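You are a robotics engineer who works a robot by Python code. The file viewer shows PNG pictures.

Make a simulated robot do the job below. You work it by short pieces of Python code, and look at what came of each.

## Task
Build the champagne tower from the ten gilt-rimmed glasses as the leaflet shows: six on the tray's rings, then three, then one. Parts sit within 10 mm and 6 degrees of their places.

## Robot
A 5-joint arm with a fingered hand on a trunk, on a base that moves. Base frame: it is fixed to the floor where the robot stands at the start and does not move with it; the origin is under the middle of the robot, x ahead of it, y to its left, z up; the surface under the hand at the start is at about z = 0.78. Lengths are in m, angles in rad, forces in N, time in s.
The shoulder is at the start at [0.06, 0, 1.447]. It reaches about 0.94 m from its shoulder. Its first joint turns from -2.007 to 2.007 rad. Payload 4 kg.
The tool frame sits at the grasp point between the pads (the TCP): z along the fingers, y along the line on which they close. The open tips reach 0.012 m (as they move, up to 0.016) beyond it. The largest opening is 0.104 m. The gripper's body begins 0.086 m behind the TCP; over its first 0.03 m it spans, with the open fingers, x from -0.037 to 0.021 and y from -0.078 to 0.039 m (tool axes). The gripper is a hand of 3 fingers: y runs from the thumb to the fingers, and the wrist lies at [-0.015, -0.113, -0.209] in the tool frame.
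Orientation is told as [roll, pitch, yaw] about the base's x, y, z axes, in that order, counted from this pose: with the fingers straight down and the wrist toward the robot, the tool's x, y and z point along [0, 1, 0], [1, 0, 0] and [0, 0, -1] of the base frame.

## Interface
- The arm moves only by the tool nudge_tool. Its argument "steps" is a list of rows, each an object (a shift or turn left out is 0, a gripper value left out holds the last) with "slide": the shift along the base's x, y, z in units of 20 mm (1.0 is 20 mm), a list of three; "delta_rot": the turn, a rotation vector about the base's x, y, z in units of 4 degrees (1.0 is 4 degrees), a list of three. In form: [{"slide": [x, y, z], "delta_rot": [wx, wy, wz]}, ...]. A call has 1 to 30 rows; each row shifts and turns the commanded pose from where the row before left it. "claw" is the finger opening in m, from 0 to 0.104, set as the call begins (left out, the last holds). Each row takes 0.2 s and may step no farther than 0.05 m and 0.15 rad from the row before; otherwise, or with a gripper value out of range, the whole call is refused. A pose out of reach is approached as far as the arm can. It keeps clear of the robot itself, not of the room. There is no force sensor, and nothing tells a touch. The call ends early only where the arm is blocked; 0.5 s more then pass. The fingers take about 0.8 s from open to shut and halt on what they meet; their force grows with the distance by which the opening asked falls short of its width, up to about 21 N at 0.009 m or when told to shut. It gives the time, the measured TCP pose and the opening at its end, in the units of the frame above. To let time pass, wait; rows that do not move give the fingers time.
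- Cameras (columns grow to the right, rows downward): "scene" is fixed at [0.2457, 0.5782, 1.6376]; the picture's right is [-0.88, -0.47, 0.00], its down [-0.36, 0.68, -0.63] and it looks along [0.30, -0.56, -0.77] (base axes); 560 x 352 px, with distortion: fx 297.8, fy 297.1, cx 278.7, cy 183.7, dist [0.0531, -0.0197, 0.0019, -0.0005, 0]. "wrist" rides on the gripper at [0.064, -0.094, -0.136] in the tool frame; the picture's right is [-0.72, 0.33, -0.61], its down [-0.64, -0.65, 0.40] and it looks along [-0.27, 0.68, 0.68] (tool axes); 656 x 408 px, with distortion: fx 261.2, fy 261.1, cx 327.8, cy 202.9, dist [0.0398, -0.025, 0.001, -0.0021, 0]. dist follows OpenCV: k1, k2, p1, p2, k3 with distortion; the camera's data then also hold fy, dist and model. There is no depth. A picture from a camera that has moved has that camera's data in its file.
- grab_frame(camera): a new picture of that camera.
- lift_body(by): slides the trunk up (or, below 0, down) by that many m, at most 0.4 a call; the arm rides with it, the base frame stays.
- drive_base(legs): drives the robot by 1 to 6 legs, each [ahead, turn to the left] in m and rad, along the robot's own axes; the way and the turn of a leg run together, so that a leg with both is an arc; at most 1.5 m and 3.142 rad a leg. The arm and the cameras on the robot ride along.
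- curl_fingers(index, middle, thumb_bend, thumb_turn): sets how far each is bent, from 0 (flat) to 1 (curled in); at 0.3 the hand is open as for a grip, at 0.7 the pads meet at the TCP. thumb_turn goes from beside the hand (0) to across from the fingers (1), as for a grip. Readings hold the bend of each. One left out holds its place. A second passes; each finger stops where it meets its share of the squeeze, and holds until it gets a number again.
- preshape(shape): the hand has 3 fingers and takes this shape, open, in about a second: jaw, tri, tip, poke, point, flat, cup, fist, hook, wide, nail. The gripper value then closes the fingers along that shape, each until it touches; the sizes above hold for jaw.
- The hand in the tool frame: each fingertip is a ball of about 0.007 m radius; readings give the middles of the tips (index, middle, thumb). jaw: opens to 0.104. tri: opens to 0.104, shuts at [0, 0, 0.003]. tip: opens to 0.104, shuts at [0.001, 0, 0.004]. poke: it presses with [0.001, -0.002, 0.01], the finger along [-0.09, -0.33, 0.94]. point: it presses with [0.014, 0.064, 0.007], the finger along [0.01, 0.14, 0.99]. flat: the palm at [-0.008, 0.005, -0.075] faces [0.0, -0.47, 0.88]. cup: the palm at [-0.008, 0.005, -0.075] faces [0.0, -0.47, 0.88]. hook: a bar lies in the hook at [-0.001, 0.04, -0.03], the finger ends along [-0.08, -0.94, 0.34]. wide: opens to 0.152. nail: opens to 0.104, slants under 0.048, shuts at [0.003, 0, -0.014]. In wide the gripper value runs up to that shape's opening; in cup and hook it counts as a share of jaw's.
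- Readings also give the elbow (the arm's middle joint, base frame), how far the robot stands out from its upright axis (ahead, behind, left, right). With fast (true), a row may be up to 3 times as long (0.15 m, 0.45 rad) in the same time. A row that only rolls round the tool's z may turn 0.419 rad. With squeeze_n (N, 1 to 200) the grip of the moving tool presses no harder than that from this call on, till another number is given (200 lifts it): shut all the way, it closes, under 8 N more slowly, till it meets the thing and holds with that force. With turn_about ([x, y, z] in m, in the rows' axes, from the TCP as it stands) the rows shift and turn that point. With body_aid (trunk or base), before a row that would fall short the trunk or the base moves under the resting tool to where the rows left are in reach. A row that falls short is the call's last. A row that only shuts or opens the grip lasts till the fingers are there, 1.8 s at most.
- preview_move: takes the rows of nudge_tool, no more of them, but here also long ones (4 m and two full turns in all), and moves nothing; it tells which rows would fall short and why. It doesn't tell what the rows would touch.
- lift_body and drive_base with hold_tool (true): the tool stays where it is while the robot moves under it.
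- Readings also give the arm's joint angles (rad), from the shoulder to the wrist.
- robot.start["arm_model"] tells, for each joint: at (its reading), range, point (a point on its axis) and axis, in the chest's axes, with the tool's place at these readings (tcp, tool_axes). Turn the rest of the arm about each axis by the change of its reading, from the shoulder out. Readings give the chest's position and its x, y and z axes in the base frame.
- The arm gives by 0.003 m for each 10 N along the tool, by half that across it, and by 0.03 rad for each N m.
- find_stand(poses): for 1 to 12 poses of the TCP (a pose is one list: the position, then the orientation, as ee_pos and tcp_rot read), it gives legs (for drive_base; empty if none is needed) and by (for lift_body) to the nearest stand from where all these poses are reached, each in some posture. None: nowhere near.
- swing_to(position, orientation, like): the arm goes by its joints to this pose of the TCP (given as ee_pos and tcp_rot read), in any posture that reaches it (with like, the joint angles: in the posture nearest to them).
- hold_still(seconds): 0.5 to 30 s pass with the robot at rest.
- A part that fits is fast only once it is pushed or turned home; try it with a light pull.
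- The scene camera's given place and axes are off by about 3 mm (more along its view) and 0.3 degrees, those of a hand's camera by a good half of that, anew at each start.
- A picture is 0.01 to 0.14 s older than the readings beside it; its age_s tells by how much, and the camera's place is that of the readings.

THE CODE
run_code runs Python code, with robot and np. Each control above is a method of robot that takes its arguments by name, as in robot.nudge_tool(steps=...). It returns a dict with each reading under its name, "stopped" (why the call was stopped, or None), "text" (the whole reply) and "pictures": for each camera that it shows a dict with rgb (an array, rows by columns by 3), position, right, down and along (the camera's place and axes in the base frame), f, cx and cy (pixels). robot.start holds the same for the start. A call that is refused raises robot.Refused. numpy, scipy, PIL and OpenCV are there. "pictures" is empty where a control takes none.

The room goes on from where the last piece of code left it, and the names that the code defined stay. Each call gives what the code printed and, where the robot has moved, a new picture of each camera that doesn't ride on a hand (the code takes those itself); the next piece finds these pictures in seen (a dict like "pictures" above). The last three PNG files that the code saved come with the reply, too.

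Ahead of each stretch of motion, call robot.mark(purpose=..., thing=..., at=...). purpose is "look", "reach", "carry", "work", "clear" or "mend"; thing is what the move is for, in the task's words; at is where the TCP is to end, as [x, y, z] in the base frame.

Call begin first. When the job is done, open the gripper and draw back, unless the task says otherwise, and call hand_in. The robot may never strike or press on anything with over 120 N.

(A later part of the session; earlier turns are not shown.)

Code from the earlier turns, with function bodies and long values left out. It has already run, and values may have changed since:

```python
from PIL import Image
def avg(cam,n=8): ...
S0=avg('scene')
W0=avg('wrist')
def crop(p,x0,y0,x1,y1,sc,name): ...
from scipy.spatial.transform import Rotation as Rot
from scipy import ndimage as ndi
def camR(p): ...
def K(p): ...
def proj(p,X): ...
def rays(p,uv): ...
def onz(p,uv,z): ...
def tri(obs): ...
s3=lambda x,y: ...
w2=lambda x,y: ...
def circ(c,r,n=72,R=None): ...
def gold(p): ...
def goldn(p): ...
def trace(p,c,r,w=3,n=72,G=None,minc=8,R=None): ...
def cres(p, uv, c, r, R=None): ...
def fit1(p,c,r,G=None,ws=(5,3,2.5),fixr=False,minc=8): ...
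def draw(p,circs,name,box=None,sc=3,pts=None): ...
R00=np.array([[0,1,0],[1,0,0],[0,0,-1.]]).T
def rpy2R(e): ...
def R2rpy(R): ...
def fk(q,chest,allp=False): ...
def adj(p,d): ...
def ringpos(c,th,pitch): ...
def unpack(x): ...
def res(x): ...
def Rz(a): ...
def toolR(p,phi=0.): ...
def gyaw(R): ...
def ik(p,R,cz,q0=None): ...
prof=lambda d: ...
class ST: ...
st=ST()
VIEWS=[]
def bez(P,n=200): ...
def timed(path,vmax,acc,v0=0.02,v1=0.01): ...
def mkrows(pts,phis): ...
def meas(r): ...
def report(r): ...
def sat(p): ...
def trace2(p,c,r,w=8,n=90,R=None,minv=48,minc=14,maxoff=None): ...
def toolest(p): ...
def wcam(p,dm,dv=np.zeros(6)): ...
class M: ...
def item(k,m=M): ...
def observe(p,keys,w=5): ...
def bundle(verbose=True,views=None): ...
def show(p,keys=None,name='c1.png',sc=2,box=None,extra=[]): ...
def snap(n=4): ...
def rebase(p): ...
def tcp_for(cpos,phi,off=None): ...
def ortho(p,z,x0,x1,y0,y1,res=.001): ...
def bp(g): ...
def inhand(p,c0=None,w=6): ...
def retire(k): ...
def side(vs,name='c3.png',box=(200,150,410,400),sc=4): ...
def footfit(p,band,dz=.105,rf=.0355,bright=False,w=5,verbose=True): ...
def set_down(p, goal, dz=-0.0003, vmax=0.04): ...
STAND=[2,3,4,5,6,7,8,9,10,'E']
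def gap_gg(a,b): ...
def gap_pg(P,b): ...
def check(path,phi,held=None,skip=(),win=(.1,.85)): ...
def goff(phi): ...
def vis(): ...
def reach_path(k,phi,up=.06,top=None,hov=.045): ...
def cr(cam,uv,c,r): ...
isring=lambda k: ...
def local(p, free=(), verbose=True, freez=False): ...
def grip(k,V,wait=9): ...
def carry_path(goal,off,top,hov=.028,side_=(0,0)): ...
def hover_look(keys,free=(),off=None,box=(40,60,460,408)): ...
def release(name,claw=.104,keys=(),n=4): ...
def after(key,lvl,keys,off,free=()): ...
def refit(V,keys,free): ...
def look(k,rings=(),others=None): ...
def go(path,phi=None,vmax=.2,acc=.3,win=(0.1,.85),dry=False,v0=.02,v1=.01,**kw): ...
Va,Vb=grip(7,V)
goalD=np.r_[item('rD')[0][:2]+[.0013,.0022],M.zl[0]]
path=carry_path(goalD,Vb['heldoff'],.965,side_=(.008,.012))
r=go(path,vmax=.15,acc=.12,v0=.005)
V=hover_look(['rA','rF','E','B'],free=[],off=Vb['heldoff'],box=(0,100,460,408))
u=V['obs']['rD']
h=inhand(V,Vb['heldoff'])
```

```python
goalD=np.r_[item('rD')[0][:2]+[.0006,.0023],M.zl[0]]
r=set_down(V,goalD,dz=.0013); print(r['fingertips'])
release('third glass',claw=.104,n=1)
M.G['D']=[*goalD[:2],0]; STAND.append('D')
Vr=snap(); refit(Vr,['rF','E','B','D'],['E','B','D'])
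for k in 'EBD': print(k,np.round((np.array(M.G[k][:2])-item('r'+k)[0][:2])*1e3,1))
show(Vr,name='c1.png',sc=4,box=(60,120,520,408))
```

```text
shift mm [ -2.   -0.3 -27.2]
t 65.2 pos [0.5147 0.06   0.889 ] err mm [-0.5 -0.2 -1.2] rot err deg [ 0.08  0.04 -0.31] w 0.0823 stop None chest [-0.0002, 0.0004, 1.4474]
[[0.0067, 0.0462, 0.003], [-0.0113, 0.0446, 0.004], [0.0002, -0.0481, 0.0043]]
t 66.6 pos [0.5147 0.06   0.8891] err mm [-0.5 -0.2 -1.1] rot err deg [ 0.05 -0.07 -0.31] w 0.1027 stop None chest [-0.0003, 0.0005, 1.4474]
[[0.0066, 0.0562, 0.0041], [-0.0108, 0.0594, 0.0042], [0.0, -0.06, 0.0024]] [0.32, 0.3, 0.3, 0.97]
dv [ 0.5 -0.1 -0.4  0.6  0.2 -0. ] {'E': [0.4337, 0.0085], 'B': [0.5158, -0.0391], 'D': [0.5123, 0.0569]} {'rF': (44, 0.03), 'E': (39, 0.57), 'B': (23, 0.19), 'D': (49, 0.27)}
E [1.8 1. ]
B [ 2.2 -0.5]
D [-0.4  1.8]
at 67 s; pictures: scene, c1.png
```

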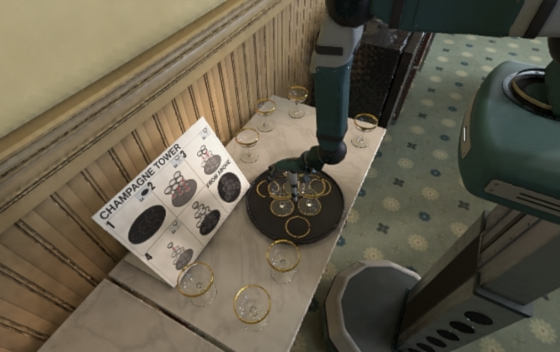

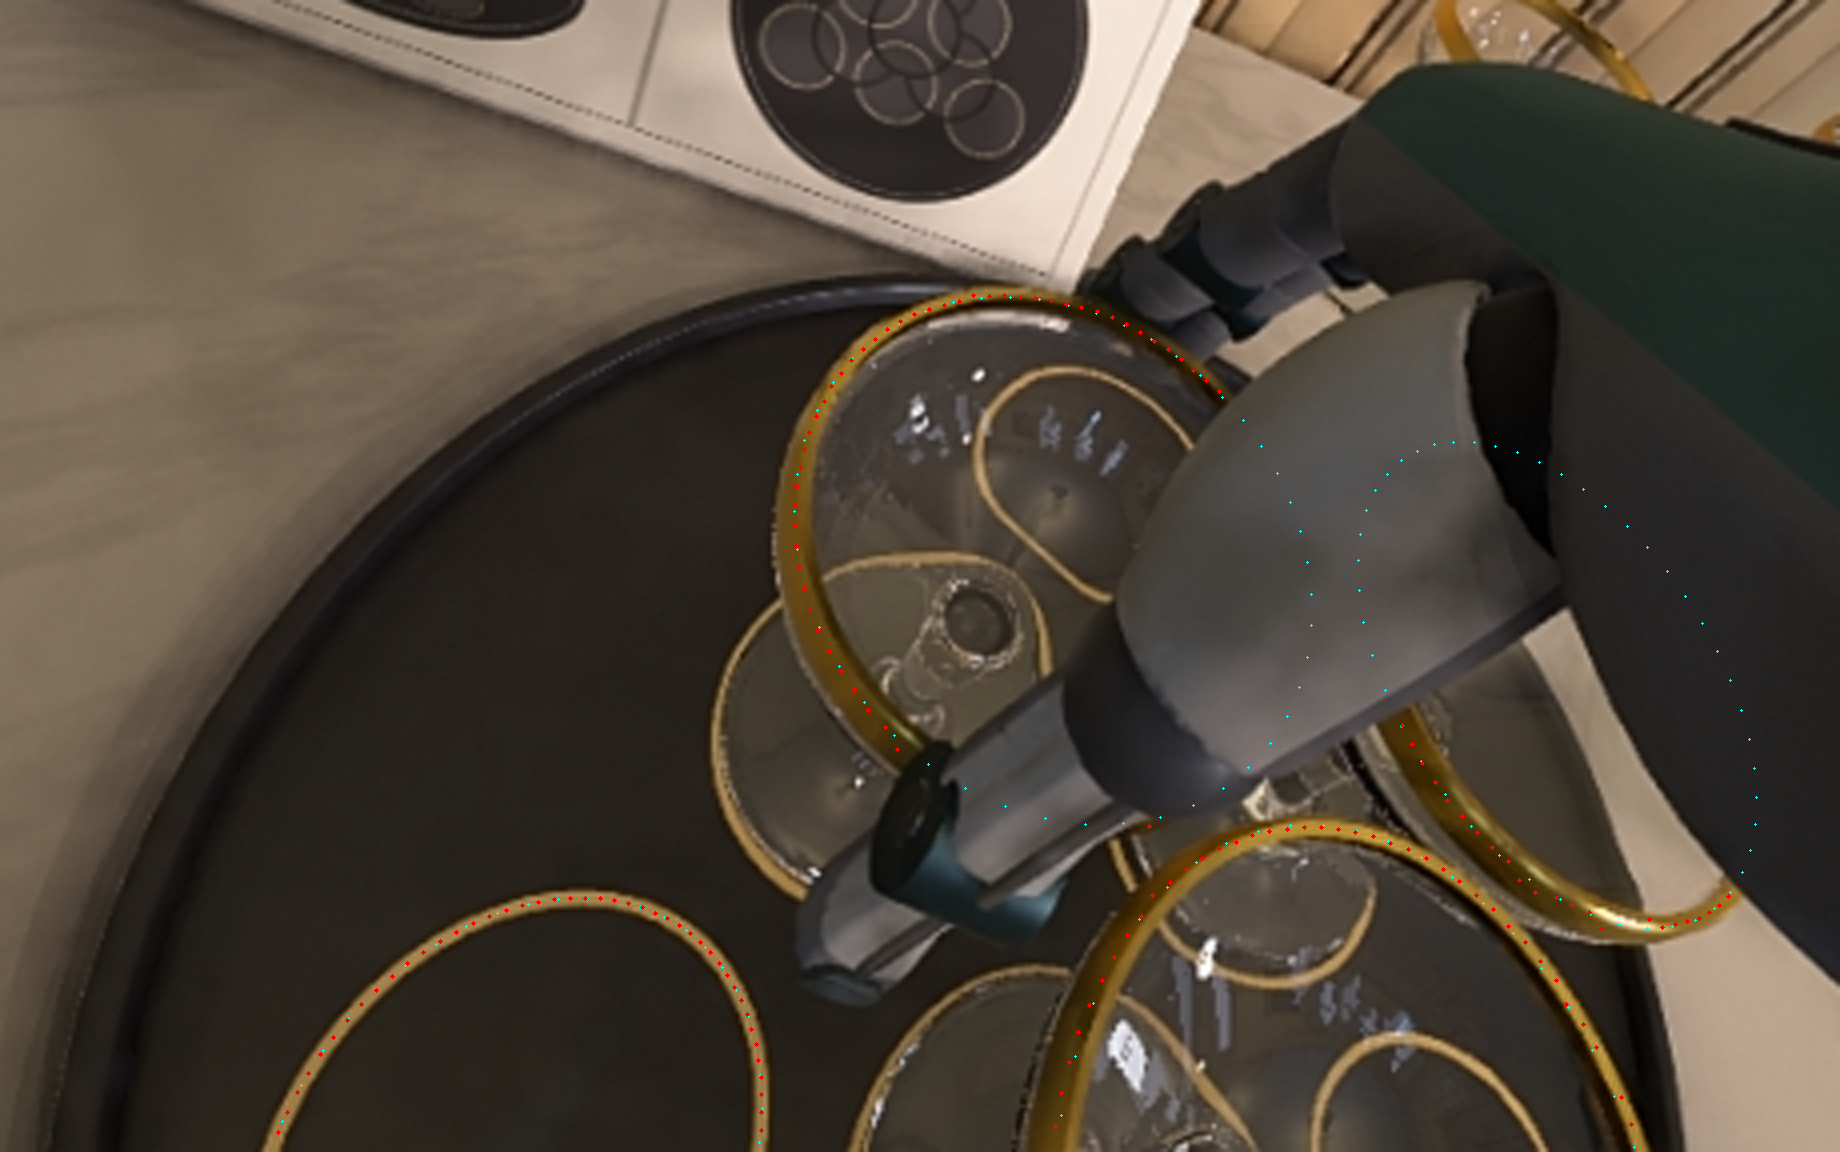

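```python
Sx=adj(S0,M.ds)
def onplane(p,uv,ax,val):
    d=rays(p,uv); o=np.array(p['position']); t=(val-o[ax])/d[:,ax]; return o+d*t[:,None]
lc=onz(Sx,[s3(522,862),s3(752,556)],.784); print('leaf bottom',lc)
print('leaf top',onplane(Sx,[s3(608,349)],1,lc[1,1]),onplane(Sx,[s3(277,652)],1,lc[0,1]))
print('table back',onz(Sx,[s3(325,825),s3(818,285),s3(700,412)],.783))
Vw=[p for p in VIEWS if abs(p['ep'][0]-.586)<.01 and abs(p['ep'][2]-.925)<.01][0]
def orthox(p,x,y0,y1,z0,z1,res=.001,cam=None):
    cam=wcam(p,M.dm,p['dv']) if cam is None else cam
    Z,Y=np.meshgrid(np.arange(z1,z0,-res),np.arange(y1,y0,-res),indexing='ij')
    uv=proj(cam,np.c_[np.full(Y.size,x),Y.ravel(),Z.ravel()])
    return ndi.map_coordinates(p['rgbf'].mean(2),[uv[:,1],uv[:,0]],order=1).reshape(Y.shape)
xs=np.arange(.85,.96,.002); 
def prof_y(p,x,cam=None):
    g=orthox(p,x,-.38,-.14,.93,1.0,cam=cam).mean(0); return g-ndi.gaussian_filter(g,8)
for a,ca,b in ((W0,None,Vw),(S0,Sx,Vw),(S0,Sx,W0)):
    cc=[np.corrcoef(prof_y(a,x,ca),prof_y(b,x))[0,1] for x in xs]; print('wall x',xs[np.argmax(cc)],max(cc))
Image.fromarray(np.hstack([orthox(W0,.88,-.5,0,.75,1.4),orthox(S0,.88,-.5,0,.75,1.4,cam=Sx),orthox(Vw,.88,-.5,0,.75,1.4)]).astype(np.uint8)).save('c1.png')
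rebase(Vr)
path,tgt=reach_path(5,0.,up=.065); check(path,0.,win=(.2,.9)); go(path,0.,dry=True,win=(.2,.9),vmax=.2,acc=.2)
```

```text
leaf bottom [[0.6582 0.442  0.784 ]
 [0.6605 0.021  0.784 ]]
leaf top [[0.8137 0.021  1.0418]] [[0.809 0.442 1.043]]
table back [[ 0.8515  0.5003  0.783 ]
 [ 0.8602 -0.5125  0.783 ]
 [ 0.8614 -0.1685  0.783 ]]
wall x 0.896 0.5895512457029585
wall x 0.902 0.4044235238504714
wall x 0.9580000000000001 0.3435071282414485
gaps mm {('hand', 'E'): (9.0, 0.0), ('hand', 'B'): (32.8, 0.0), ('hand', 'D'): (4.0, 0.0), ('hand', 5): (24.2, 1.0)}
13 every row is in reach
fingertips at the last pose, as now bent (base frame): [[0.8, -0.105, 0.923], [0.801, -0.123, 0.923], [0.685, -0.092, 0.925]]
at 67 s; pictures: scene, c1.png
```

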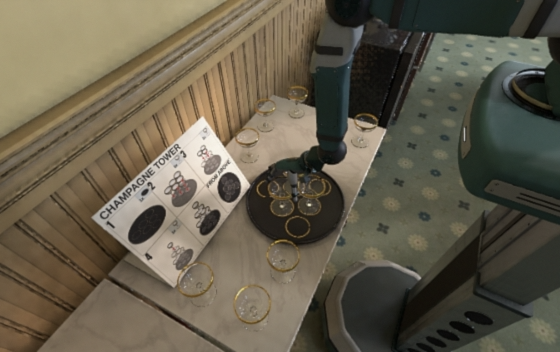

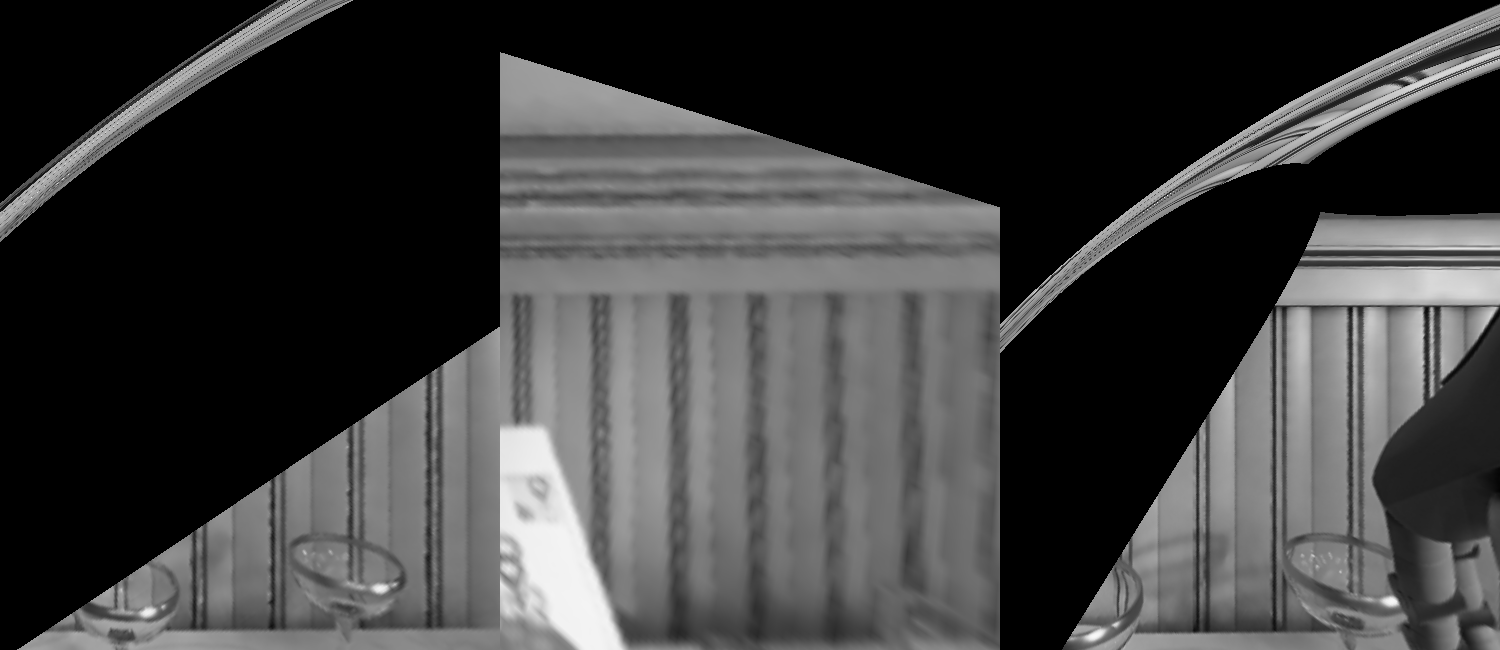

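```python
robot.mark(purpose='reach',thing='fourth glass',at=tgt.tolist())
r=go(path,0.,win=(.2,.9),vmax=.2,acc=.2,v0=.015); print(r['fingertips'])
V=look(5)
S=adj(avg('scene',2),M.ds); draw(S,[item(k) for k in STAND],'c2.png',(220,110,360,250),8)
```

```text
t 69.7 pos [ 0.7432 -0.1009  0.9278] err mm [-0.9  0.   1.1] rot err deg [ 0.04  0.23 -0.04] w 0.1036 stop None chest [-0.0004, 0.0004, 1.4474]
[[0.0058, 0.058, 0.003], [-0.0108, 0.0594, 0.0042], [0.0, -0.06, 0.0024]]
dv [ 0.7  0.5 -0.4  1.8  0.1  0.7] {5: [0.7419, -0.1019]} {5: (63, 0.21), 3: (63, 0.3), 4: (20, 0.36)}
glass 5 [ 0.7419 -0.1019  0.8922] in tool mm [-1.1 -1.4 35.7]
scene std 0.4011794845779221
at 70 s; pictures: scene, c1.png, c2.png
```

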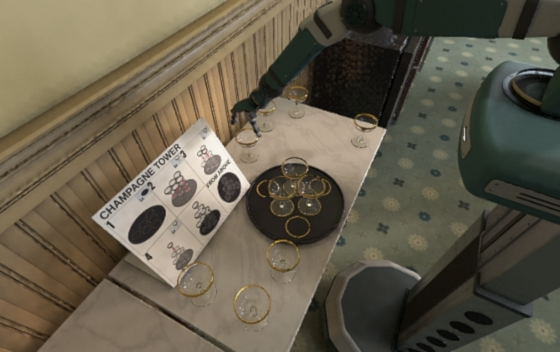

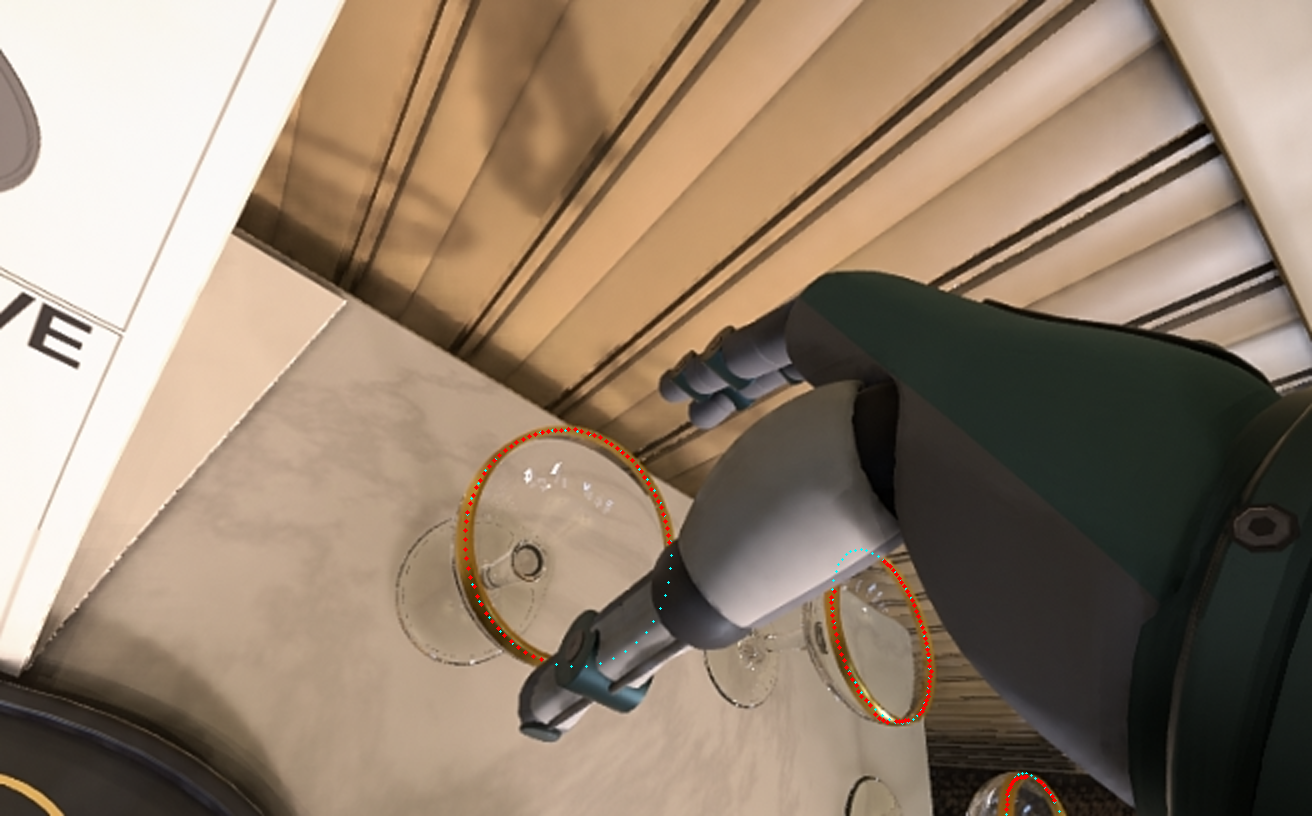

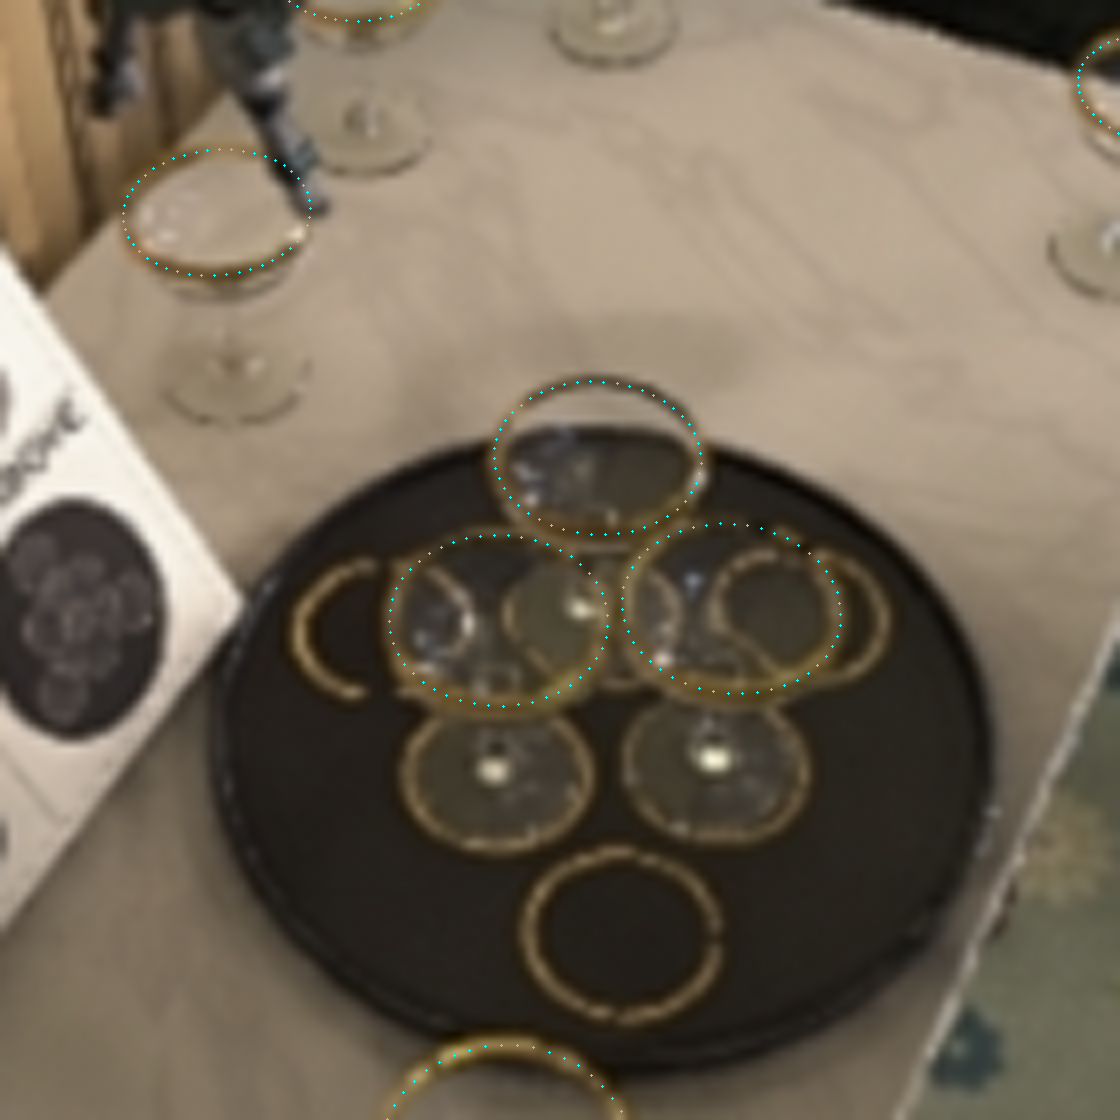

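```python
def goff(phi):
    R=Rot.from_rotvec([phi,0,0]).as_matrix()@R00
    return np.array([-.0012,-.0015,-.0028])+R.T@np.array([0,0,.007])
Va,Vb=grip(5,V)
```

```text
t 71.1 pos [ 0.7443 -0.1014  0.8821] err mm [ 0.7 -0.4 -0.3] rot err deg [ 0.04  0.23 -0.03] w 0.1036 stop None chest [-0.0003, 0.0003, 1.4474]
band world [ 0.7429 -0.1019  0.8926] tool mm [ -0.9  -1.6 -10.4] n 47 rms 0.26
foot [ 0.7425 -0.1011  0.7876] foot-band mm [-0.5  0.8] n 47 med 0.1
t 73.5 pos [ 0.7446 -0.1011  0.8823] err mm [ 1.  -0.1 -0.1] rot err deg [ 0.02  0.11 -0.03] w 0.0863 stop None chest [-0.0003, 0.0003, 1.4474]
[[0.0061, 0.0504, 0.0051], [-0.0118, 0.0442, 0.0042], [0.0003, -0.0497, 0.0032]] [0.34, 0.41, 0.37, 0.98]
band world [ 0.7421 -0.1024  0.8924] tool mm [ -1.5  -2.3 -10.3] n 46 rms 0.38
foot [ 0.7412 -0.1016  0.7874] foot-band mm [-0.9  0.8] n 45 med 0.15
at 74 s; pictures: scene, c3.png
```

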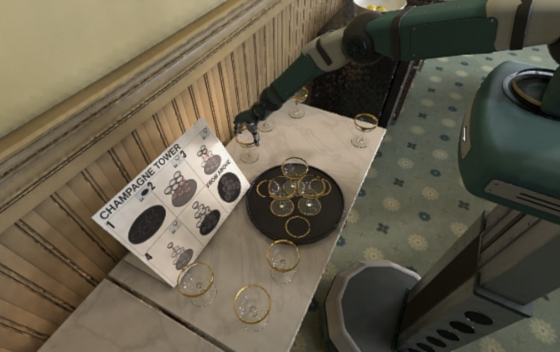

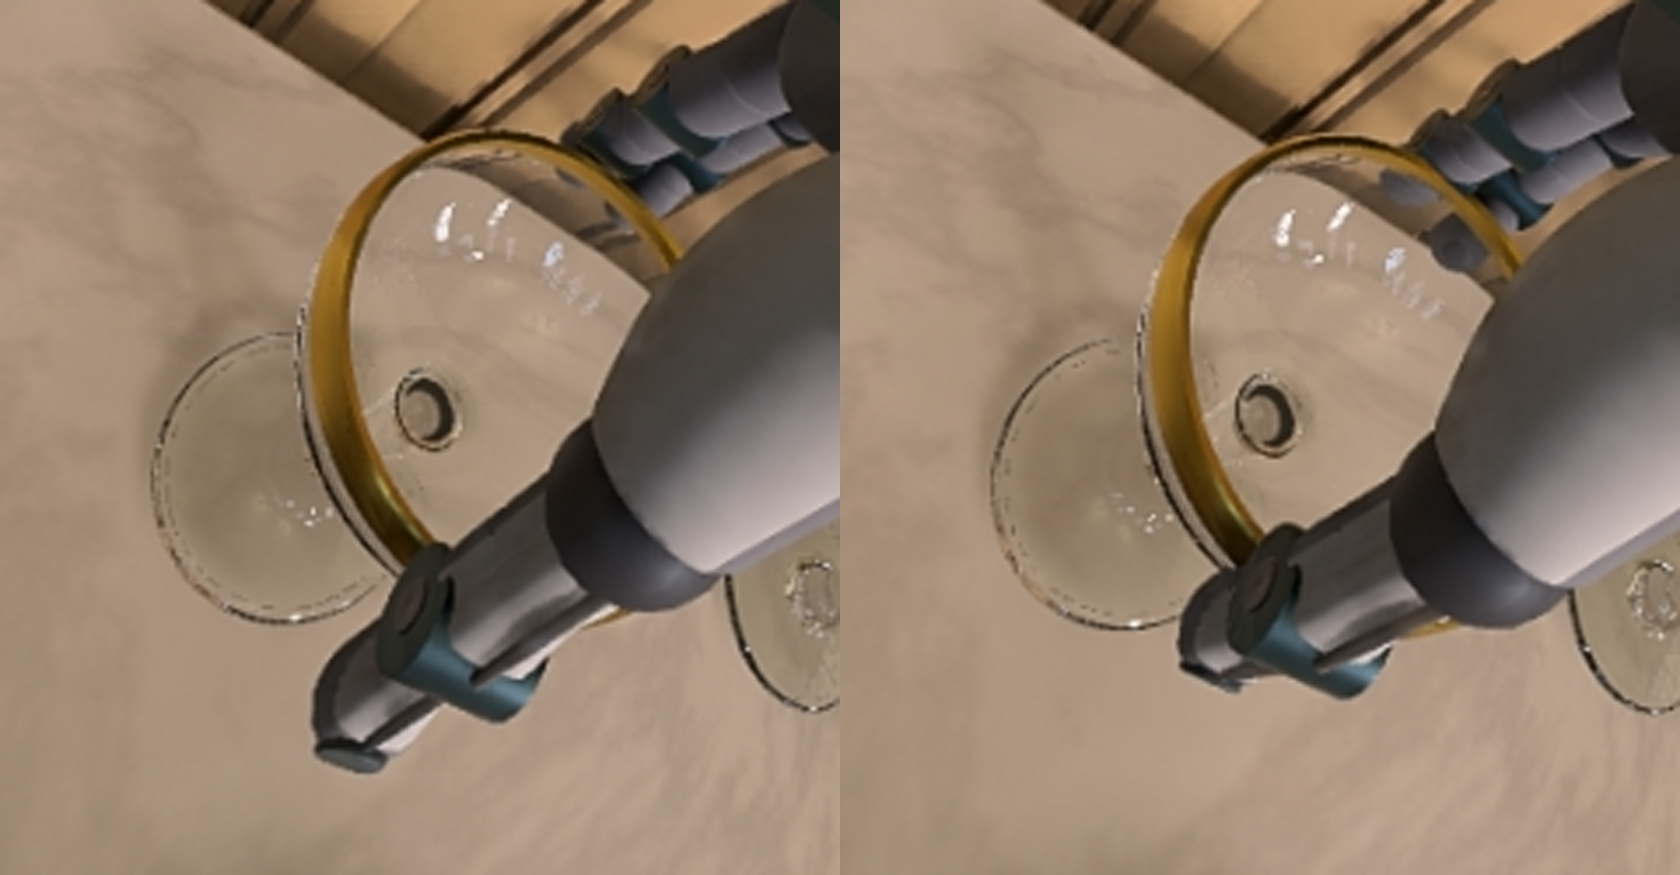

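```python
rebase(Va)
goalA=np.r_[item('rA')[0][:2]+[.004,0],M.zl[0]]
path=carry_path(goalA,Vb['heldoff'],.965,hov=.03,side_=(.002,-.012)); check(path,st.phi,held=Vb['heldoff'])
robot.mark(purpose='carry',thing='fourth glass to the far ring',at=tcp_for(goalA,st.phi,Vb['heldoff']).tolist())
r=go(path,vmax=.14,acc=.12,v0=.005); print(r['fingertips'])
V=hover_look(['rA','B','D'],free=['B','D'],off=Vb['heldoff'],box=(0,100,460,408))
print(V['held']-goalA)
for k in 'EBD': print(k,np.round((np.array(M.G[k][:2])-item('r'+k)[0][:2])*1e3,1))
```

```text
gaps mm {('hand', 'B'): (10.7, 1.0), ('glass', 'B'): (15.1, 1.0), ('hand', 'D'): (9.4, 1.0), ('glass', 'D'): (17.6, 1.0)}
t 76.9 pos [0.5995 0.0103 0.9208] err mm [-1.1 -0.2  0.1] rot err deg [ 0.12  0.11 -0.2 ] w 0.0859 stop None chest [-0.0001, 0.0004, 1.4474]
[[0.0047, 0.05, 0.0047], [-0.0111, 0.0438, 0.0038], [-0.0013, -0.0511, 0.0032]]
dv [ 1.1 -0.6  0.1 -0.1 -0.2  0. ] {'B': [0.5161, -0.0409], 'D': [0.5129, 0.0565]} {'rA': (50, 0.21), 'B': (31, 0.22), 'D': (49, 0.18)}
band world [0.5963 0.0077 0.9316] tool mm [ -2.1  -3.9 -10.4] n 44 rms 0.53
foot [0.5946 0.0081 0.8266] foot-band mm [-1.7  0.5] n 24 med 0.42
[-0.002  -0.0013  0.0306]
E [1.8 1. ]
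B [ 2.5 -2.3]
D [0.2 1.4]
at 77 s; pictures: scene, c1.png
```

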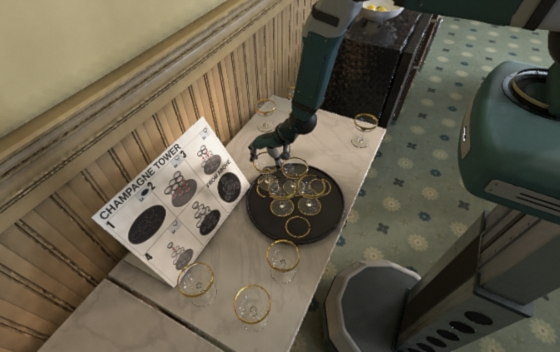

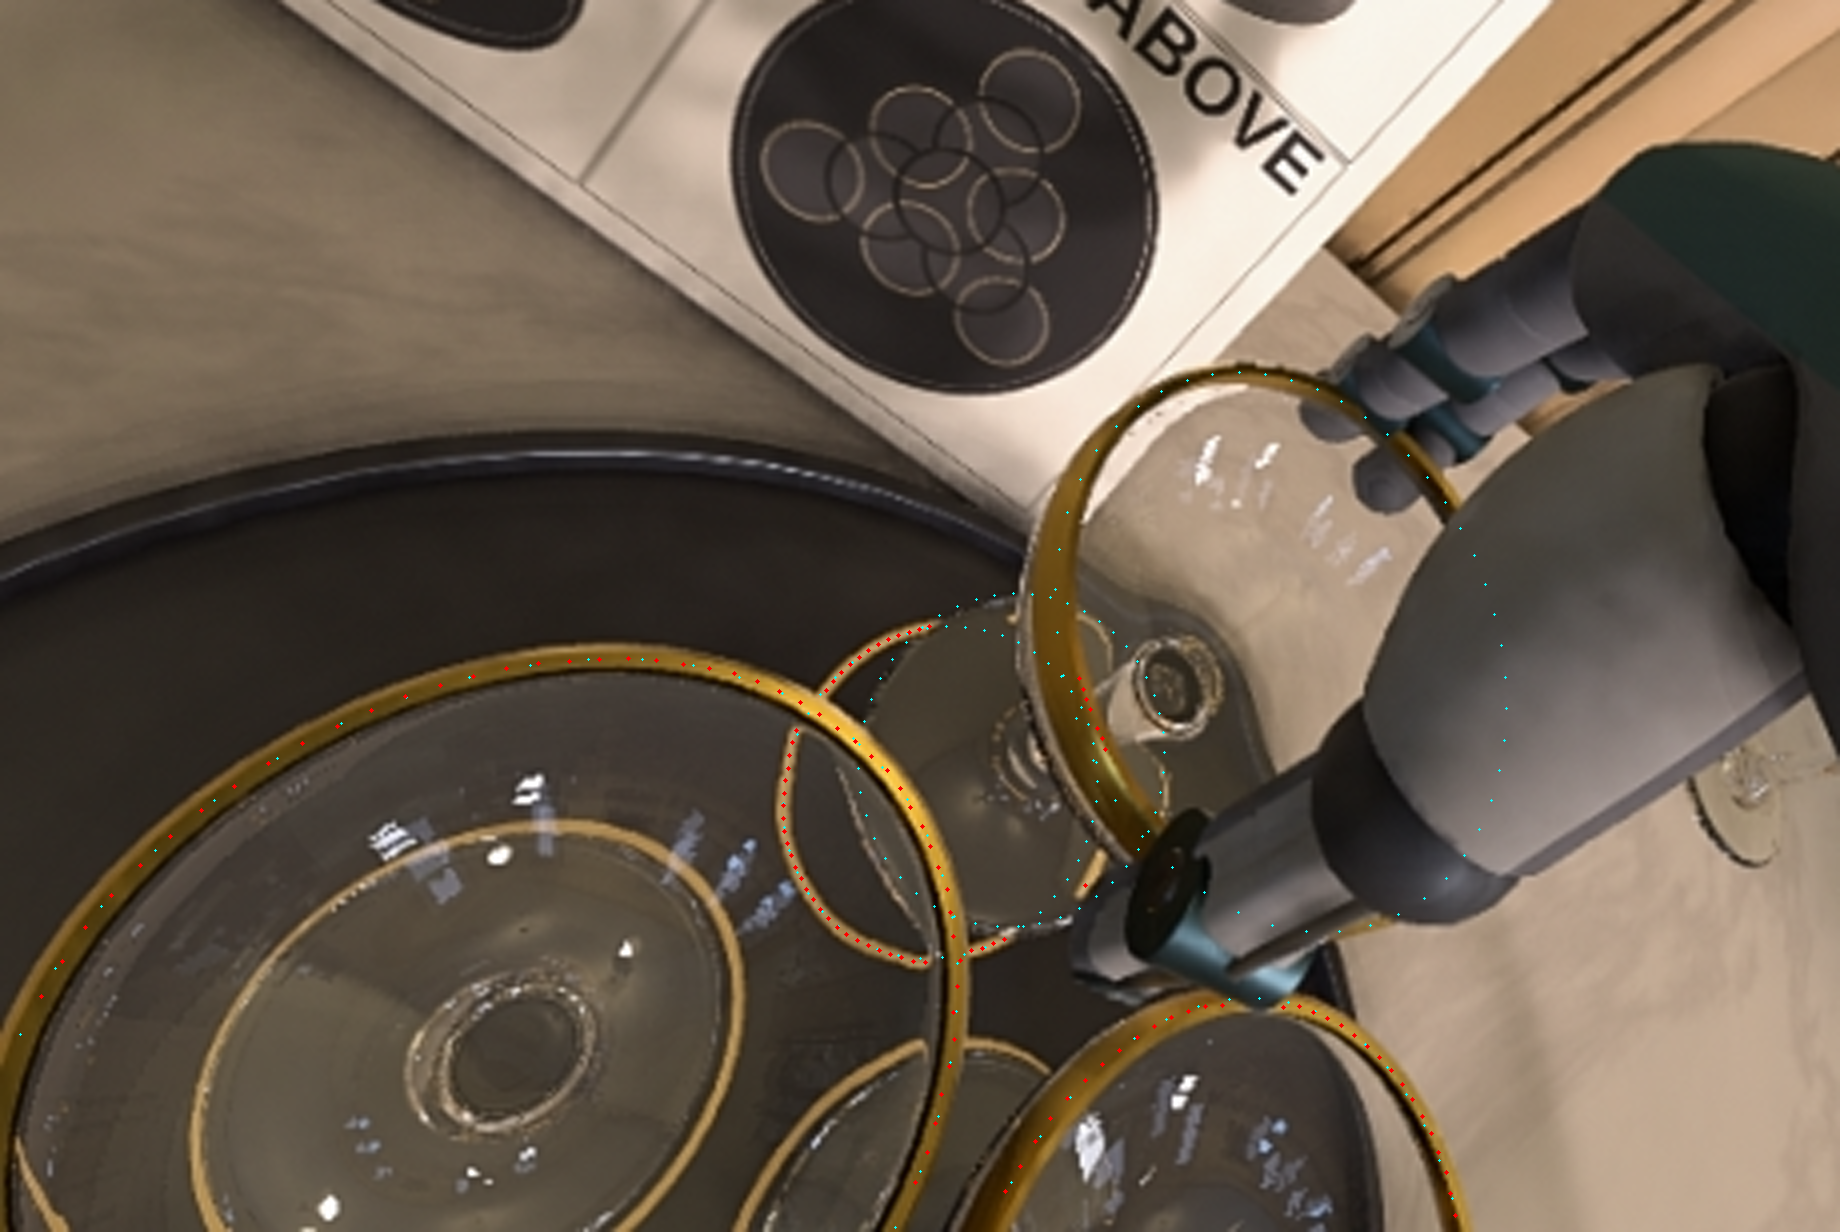

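```python
goalA=np.r_[item('rA')[0][:2]+[.0036,-.0018],M.zl[0]]
r=set_down(V,goalA,dz=.001,vmax=.035); print(r['fingertips'])
Vp=snap(); refit(Vp,['rA','B','D'],['B','D']); inhand(Vp,V['heldoff'])
release('fourth glass',claw=.102,n=1)
M.G['A']=[*goalA[:2],0]; STAND.append('A')
Vr=snap(); refit(Vr,['rA','A','B','D'],['A','B','D'])
for k in 'EBDA': print(k,np.round((np.array(M.G[k][:2])-item('r'+k)[0][:2])*1e3,1))
tw=Vr['ep']+Vr['dv'][:3]+Vr['tips']@Vr['eR'].T
for k in 'ABD': print(k,np.round(np.linalg.norm(tw[:,:2]-M.G[k][:2],axis=1)*1e3,1))
side([Vp,Vr],box=(170,150,410,408),sc=3.5)
```

```text
shift mm [  1.6  -0.5 -29.6]
t 78.6 pos [0.6023 0.0094 0.8906] err mm [ 0.5  0.1 -1. ] rot err deg [ 0.11 -0.   -0.08] w 0.0849 stop None chest [-0.0003, 0.0004, 1.4474]
[[0.006, 0.0506, 0.0047], [-0.0106, 0.0426, 0.0043], [0.0014, -0.0512, 0.0033]]
dv [ 0.5 -0.1 -0.6  0.  -0.1  0. ] {'B': [0.5157, -0.0405], 'D': [0.5126, 0.0567]} {'rA': (43, 0.17), 'B': (31, 0.31), 'D': (44, 0.17)}
band world [0.5981 0.0079 0.9009] tool mm [ -1.7  -3.4 -10.3] n 45 rms 0.33
t 79.9 pos [0.6024 0.0094 0.8905] err mm [ 0.6  0.1 -1.1] rot err deg [ 0.11 -0.   -0.08] w 0.097 stop None chest [-0.0003, 0.0004, 1.4474]
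[[0.0065, 0.053, 0.0057], [-0.0105, 0.0588, 0.0043], [0.0016, -0.0585, 0.0022]] [0.33, 0.3, 0.34, 0.98]
dv [ 0.6 -0.2 -0.4  0.1  0.   0. ] {'A': [0.5974, 0.0078], 'B': [0.5158, -0.0406], 'D': [0.5127, 0.0567]} {'rA': (49, 0.14), 'A': (52, 0.25), 'B': (31, 0.3), 'D': (43, 0.16)}
E [1.8 1. ]
B [ 2.3 -1.9]
D [0.  1.6]
A [ 3.1 -1.2]
A [57.8 63.6 54.4]
B [149.7 149.6  59. ]
D [147.8 158.7  54.3]
at 80 s; pictures: scene, c3.png
```

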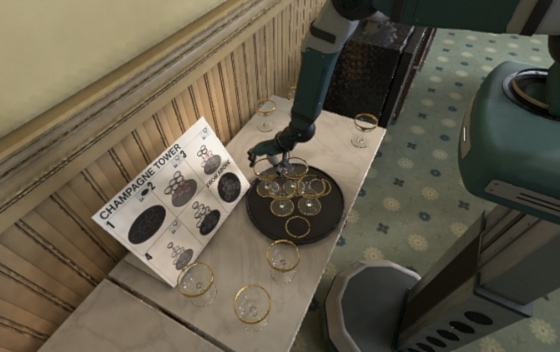

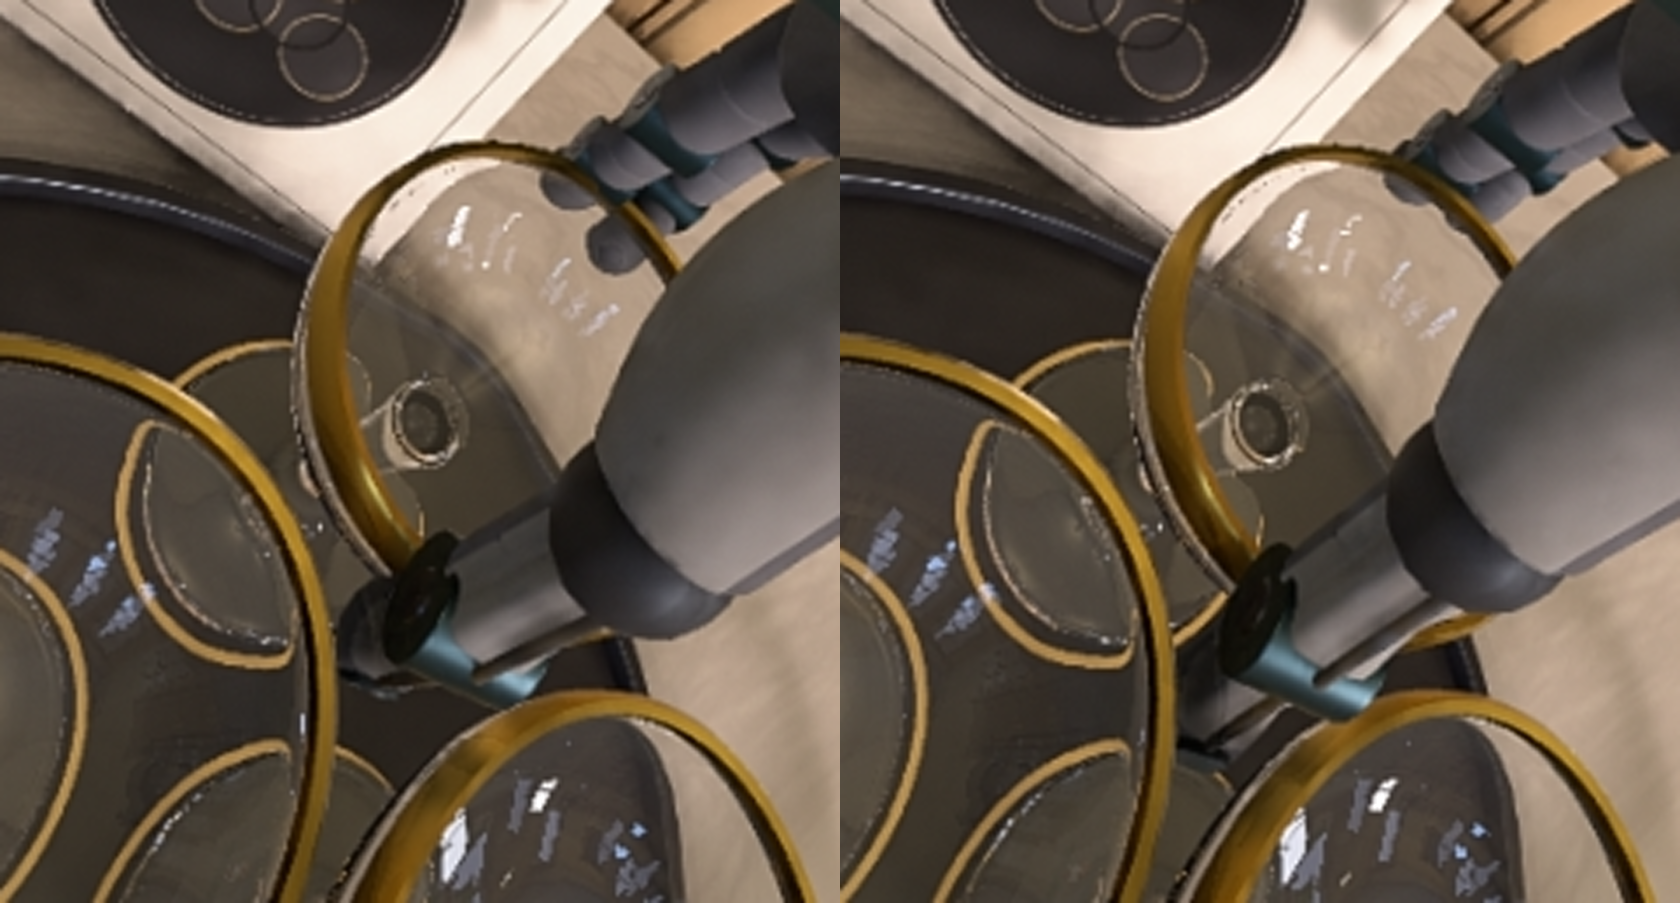

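```python
def reach_path(k,phi,up=.06,top=None,hov=.045,vert=.025,sh=(0,0)):
    tgt=tcp_for(item(k)[0],phi,goff(phi)); h=tgt+[0,0,hov]; a=st.p
    top=max(a[2]+up,h[2]+.03) if top is None else top
    a0=a+[*sh,.004]; a1=a+[*sh,vert]
    path=np.r_[bez([a,a0],4)[:-1],bez([a0,a1],12)[:-1],bez([a1,[*a1[:2],top],[*a1[:2],top+.01],[*h[:2],top+.01],[*h[:2],max(h[2]+.03,(top+h[2])/2)],h])]
    return path,tgt
def check_place(ring,lvl,phi,d=(0,0)):
    c=np.r_[np.array(ring[:2])+d,M.zl[lvl]]; p=tcp_for(c,phi,goff(phi)); print('grip axis',round(gyaw(toolR(p,phi)),1),end=' ')
    _p=st.phi; st.phi=phi; check(bez([p+[0,0,.03],p]),phi,held=goff(phi)); st.phi=_p
rebase(Vr)
phi=np.radians(7)
check_place(item('rC')[0],0,phi); check_place(item('rF')[0],0,np.radians(-9))
path,tgt=reach_path(6,phi,up=.075,vert=.034,sh=(-.0002,-.0016)); check(path,phi,win=(.2,.9))
robot.mark(purpose='reach',thing='fifth glass',at=tgt.tolist())
r=go(path,phi,win=(.2,.9),vmax=.21,acc=.15,v0=.005); print(r['fingertips'])
V=look(6)
S=adj(avg('scene',2),M.ds); draw(S,[item(k) for k in STAND],'c2.png',(220,110,360,250),8)
```

```text
grip axis -25.3 gaps mm {('hand', 'E'): (33.1, 1.0), ('glass', 'E'): (5.5, 0.98), ('hand', 'B'): (17.0, 0.72), ('glass', 'B'): (5.5, 0.98)}
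grip axis 26.3 gaps mm {('hand', 'E'): (33.9, 0.71), ('glass', 'E'): (3.5, 0.98), ('hand', 'D'): (13.6, 0.74), ('glass', 'D'): (3.7, 0.99)}
gaps mm {('hand', 'B'): (2.7, 0.01), ('hand', 'D'): (2.5, 0.0), ('hand', 'A'): (2.0, 0.0), ('hand', 6): (24.7, 1.0)}
t 84.0 pos [ 0.3826 -0.3913  0.9276] err mm [ 0.2 -0.3  0. ] rot err deg [0.3  0.04 0.09] w 0.0957 stop None chest [-0.0003, 0.0001, 1.4474]
[[0.0062, 0.0563, 0.0034], [-0.0105, 0.0588, 0.0043], [0.0016, -0.0585, 0.0022]]
dv [ 0.1 -0.1  0.1  0.  -0.3 -0.1] {6: [0.3804, -0.3899]} {6: (59, 0.14), 4: (24, 0.26)}
glass 6 [ 0.3804 -0.3899  0.8922] in tool mm [-6.  -1.5 35.6]
scene std 0.40034412202380953
at 84 s; pictures: scene, c1.png, c2.png
```

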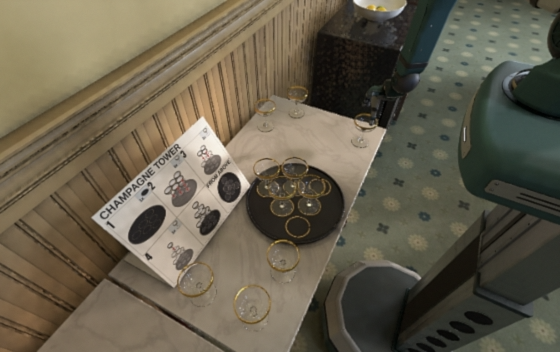

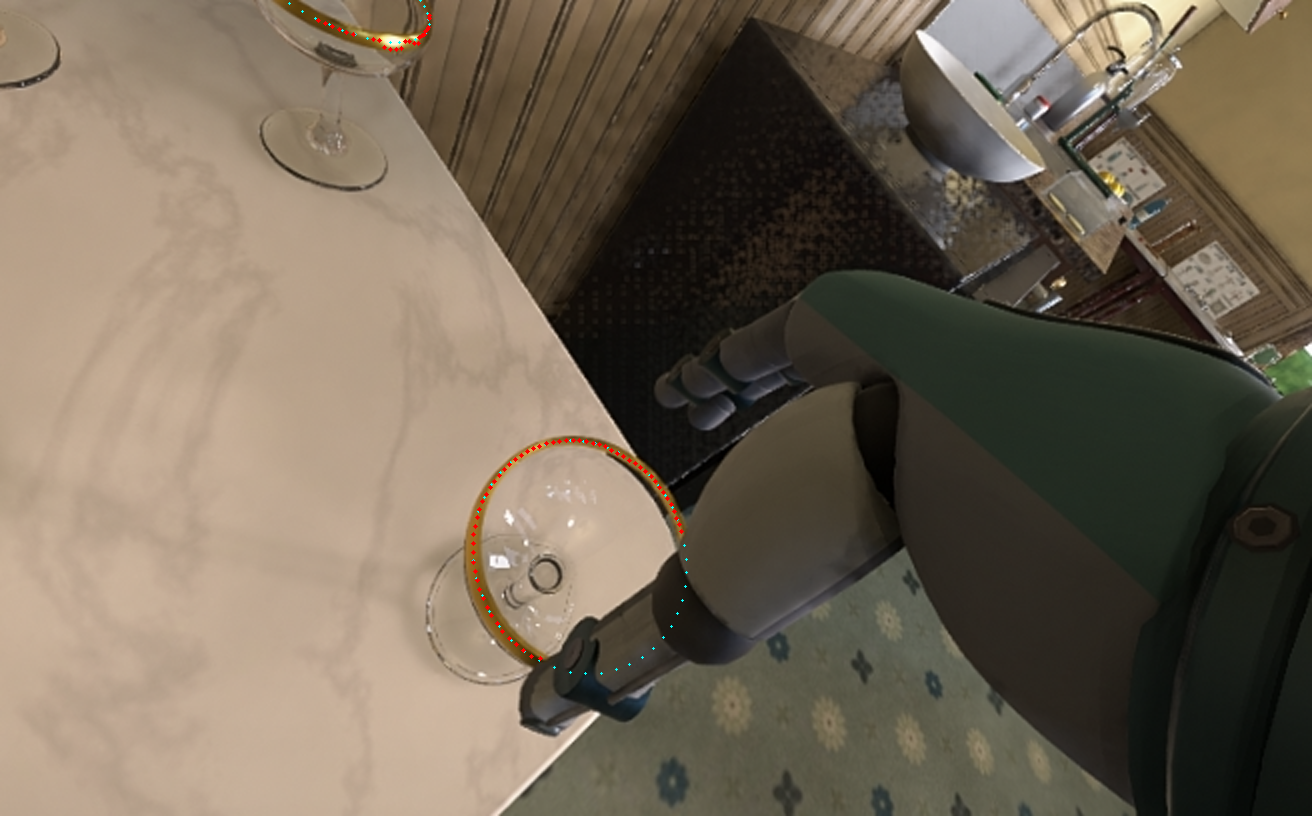

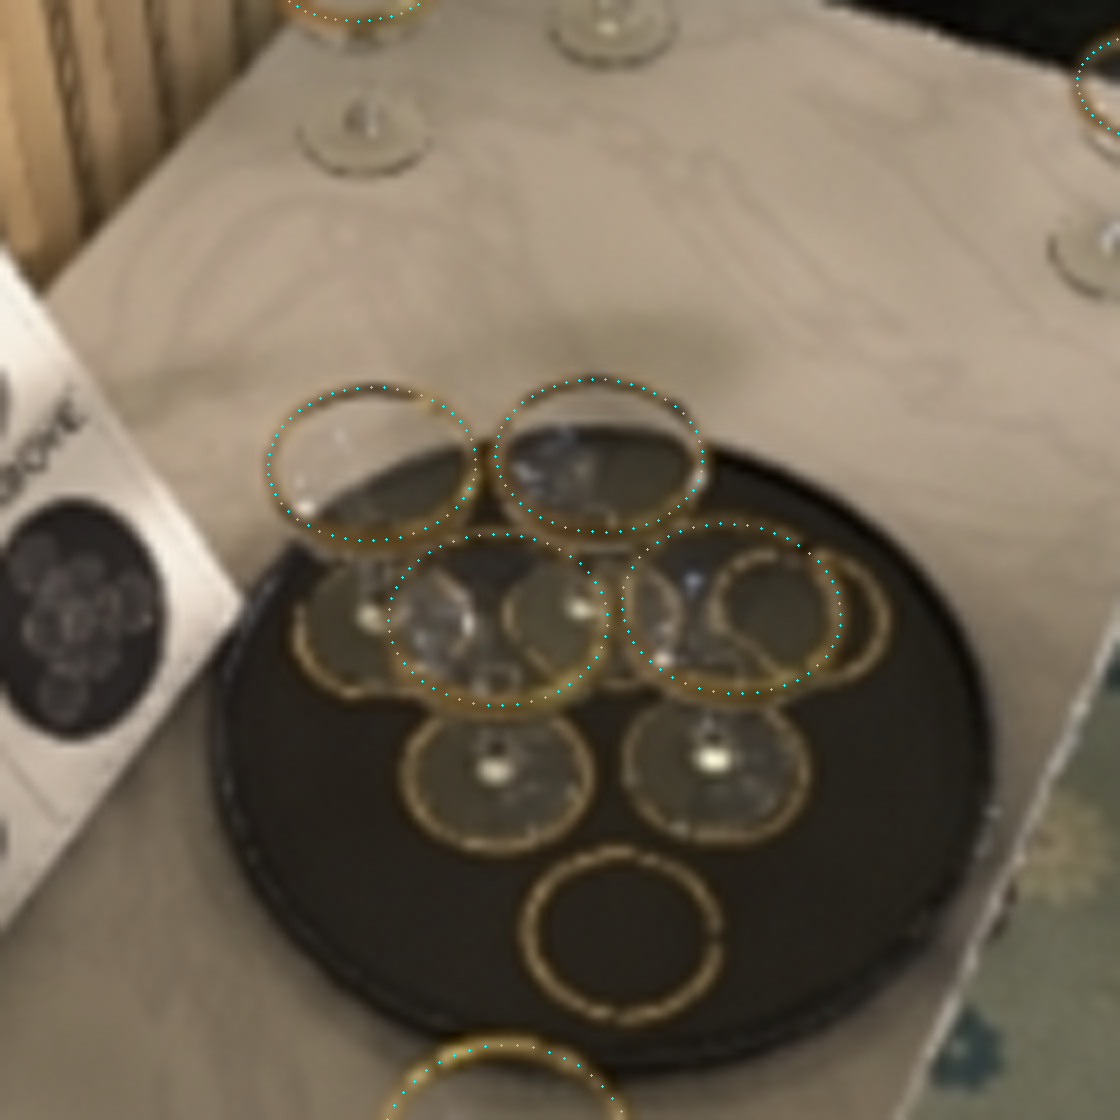

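```python
Va,Vb=grip(6,V)
```

```text
t 85.6 pos [ 0.3825 -0.3917  0.8802] err mm [ 0.1 -1.1 -2.4] rot err deg [0.28 0.09 0.06] w 0.0958 stop None chest [-0.0004, 0.0001, 1.4474]
band world [ 0.3808 -0.3905  0.8909] tool mm [ 0.2 -1.5 -9.9] n 50 rms 0.25
foot [ 0.3808 -0.3893  0.7859] foot-band mm [0.  1.2] n 36 med 0.11
t 87.8 pos [ 0.3824 -0.3918  0.8805] err mm [-0.  -1.2 -2.1] rot err deg [0.28 0.09 0.06] w 0.0857 stop None chest [-0.0003, 0.0001, 1.4474]
[[0.0061, 0.0495, 0.0053], [-0.0112, 0.0458, 0.0042], [0.0007, -0.0472, 0.0036]] [0.36, 0.4, 0.37, 0.98]
band world [ 0.3821 -0.3917  0.8917] tool mm [  0.9   0.2 -10.6] n 47 rms 0.22
foot [ 0.3823 -0.3908  0.7867] foot-band mm [0.2 0.9] n 36 med 0.08
at 88 s; pictures: scene, c3.png
```

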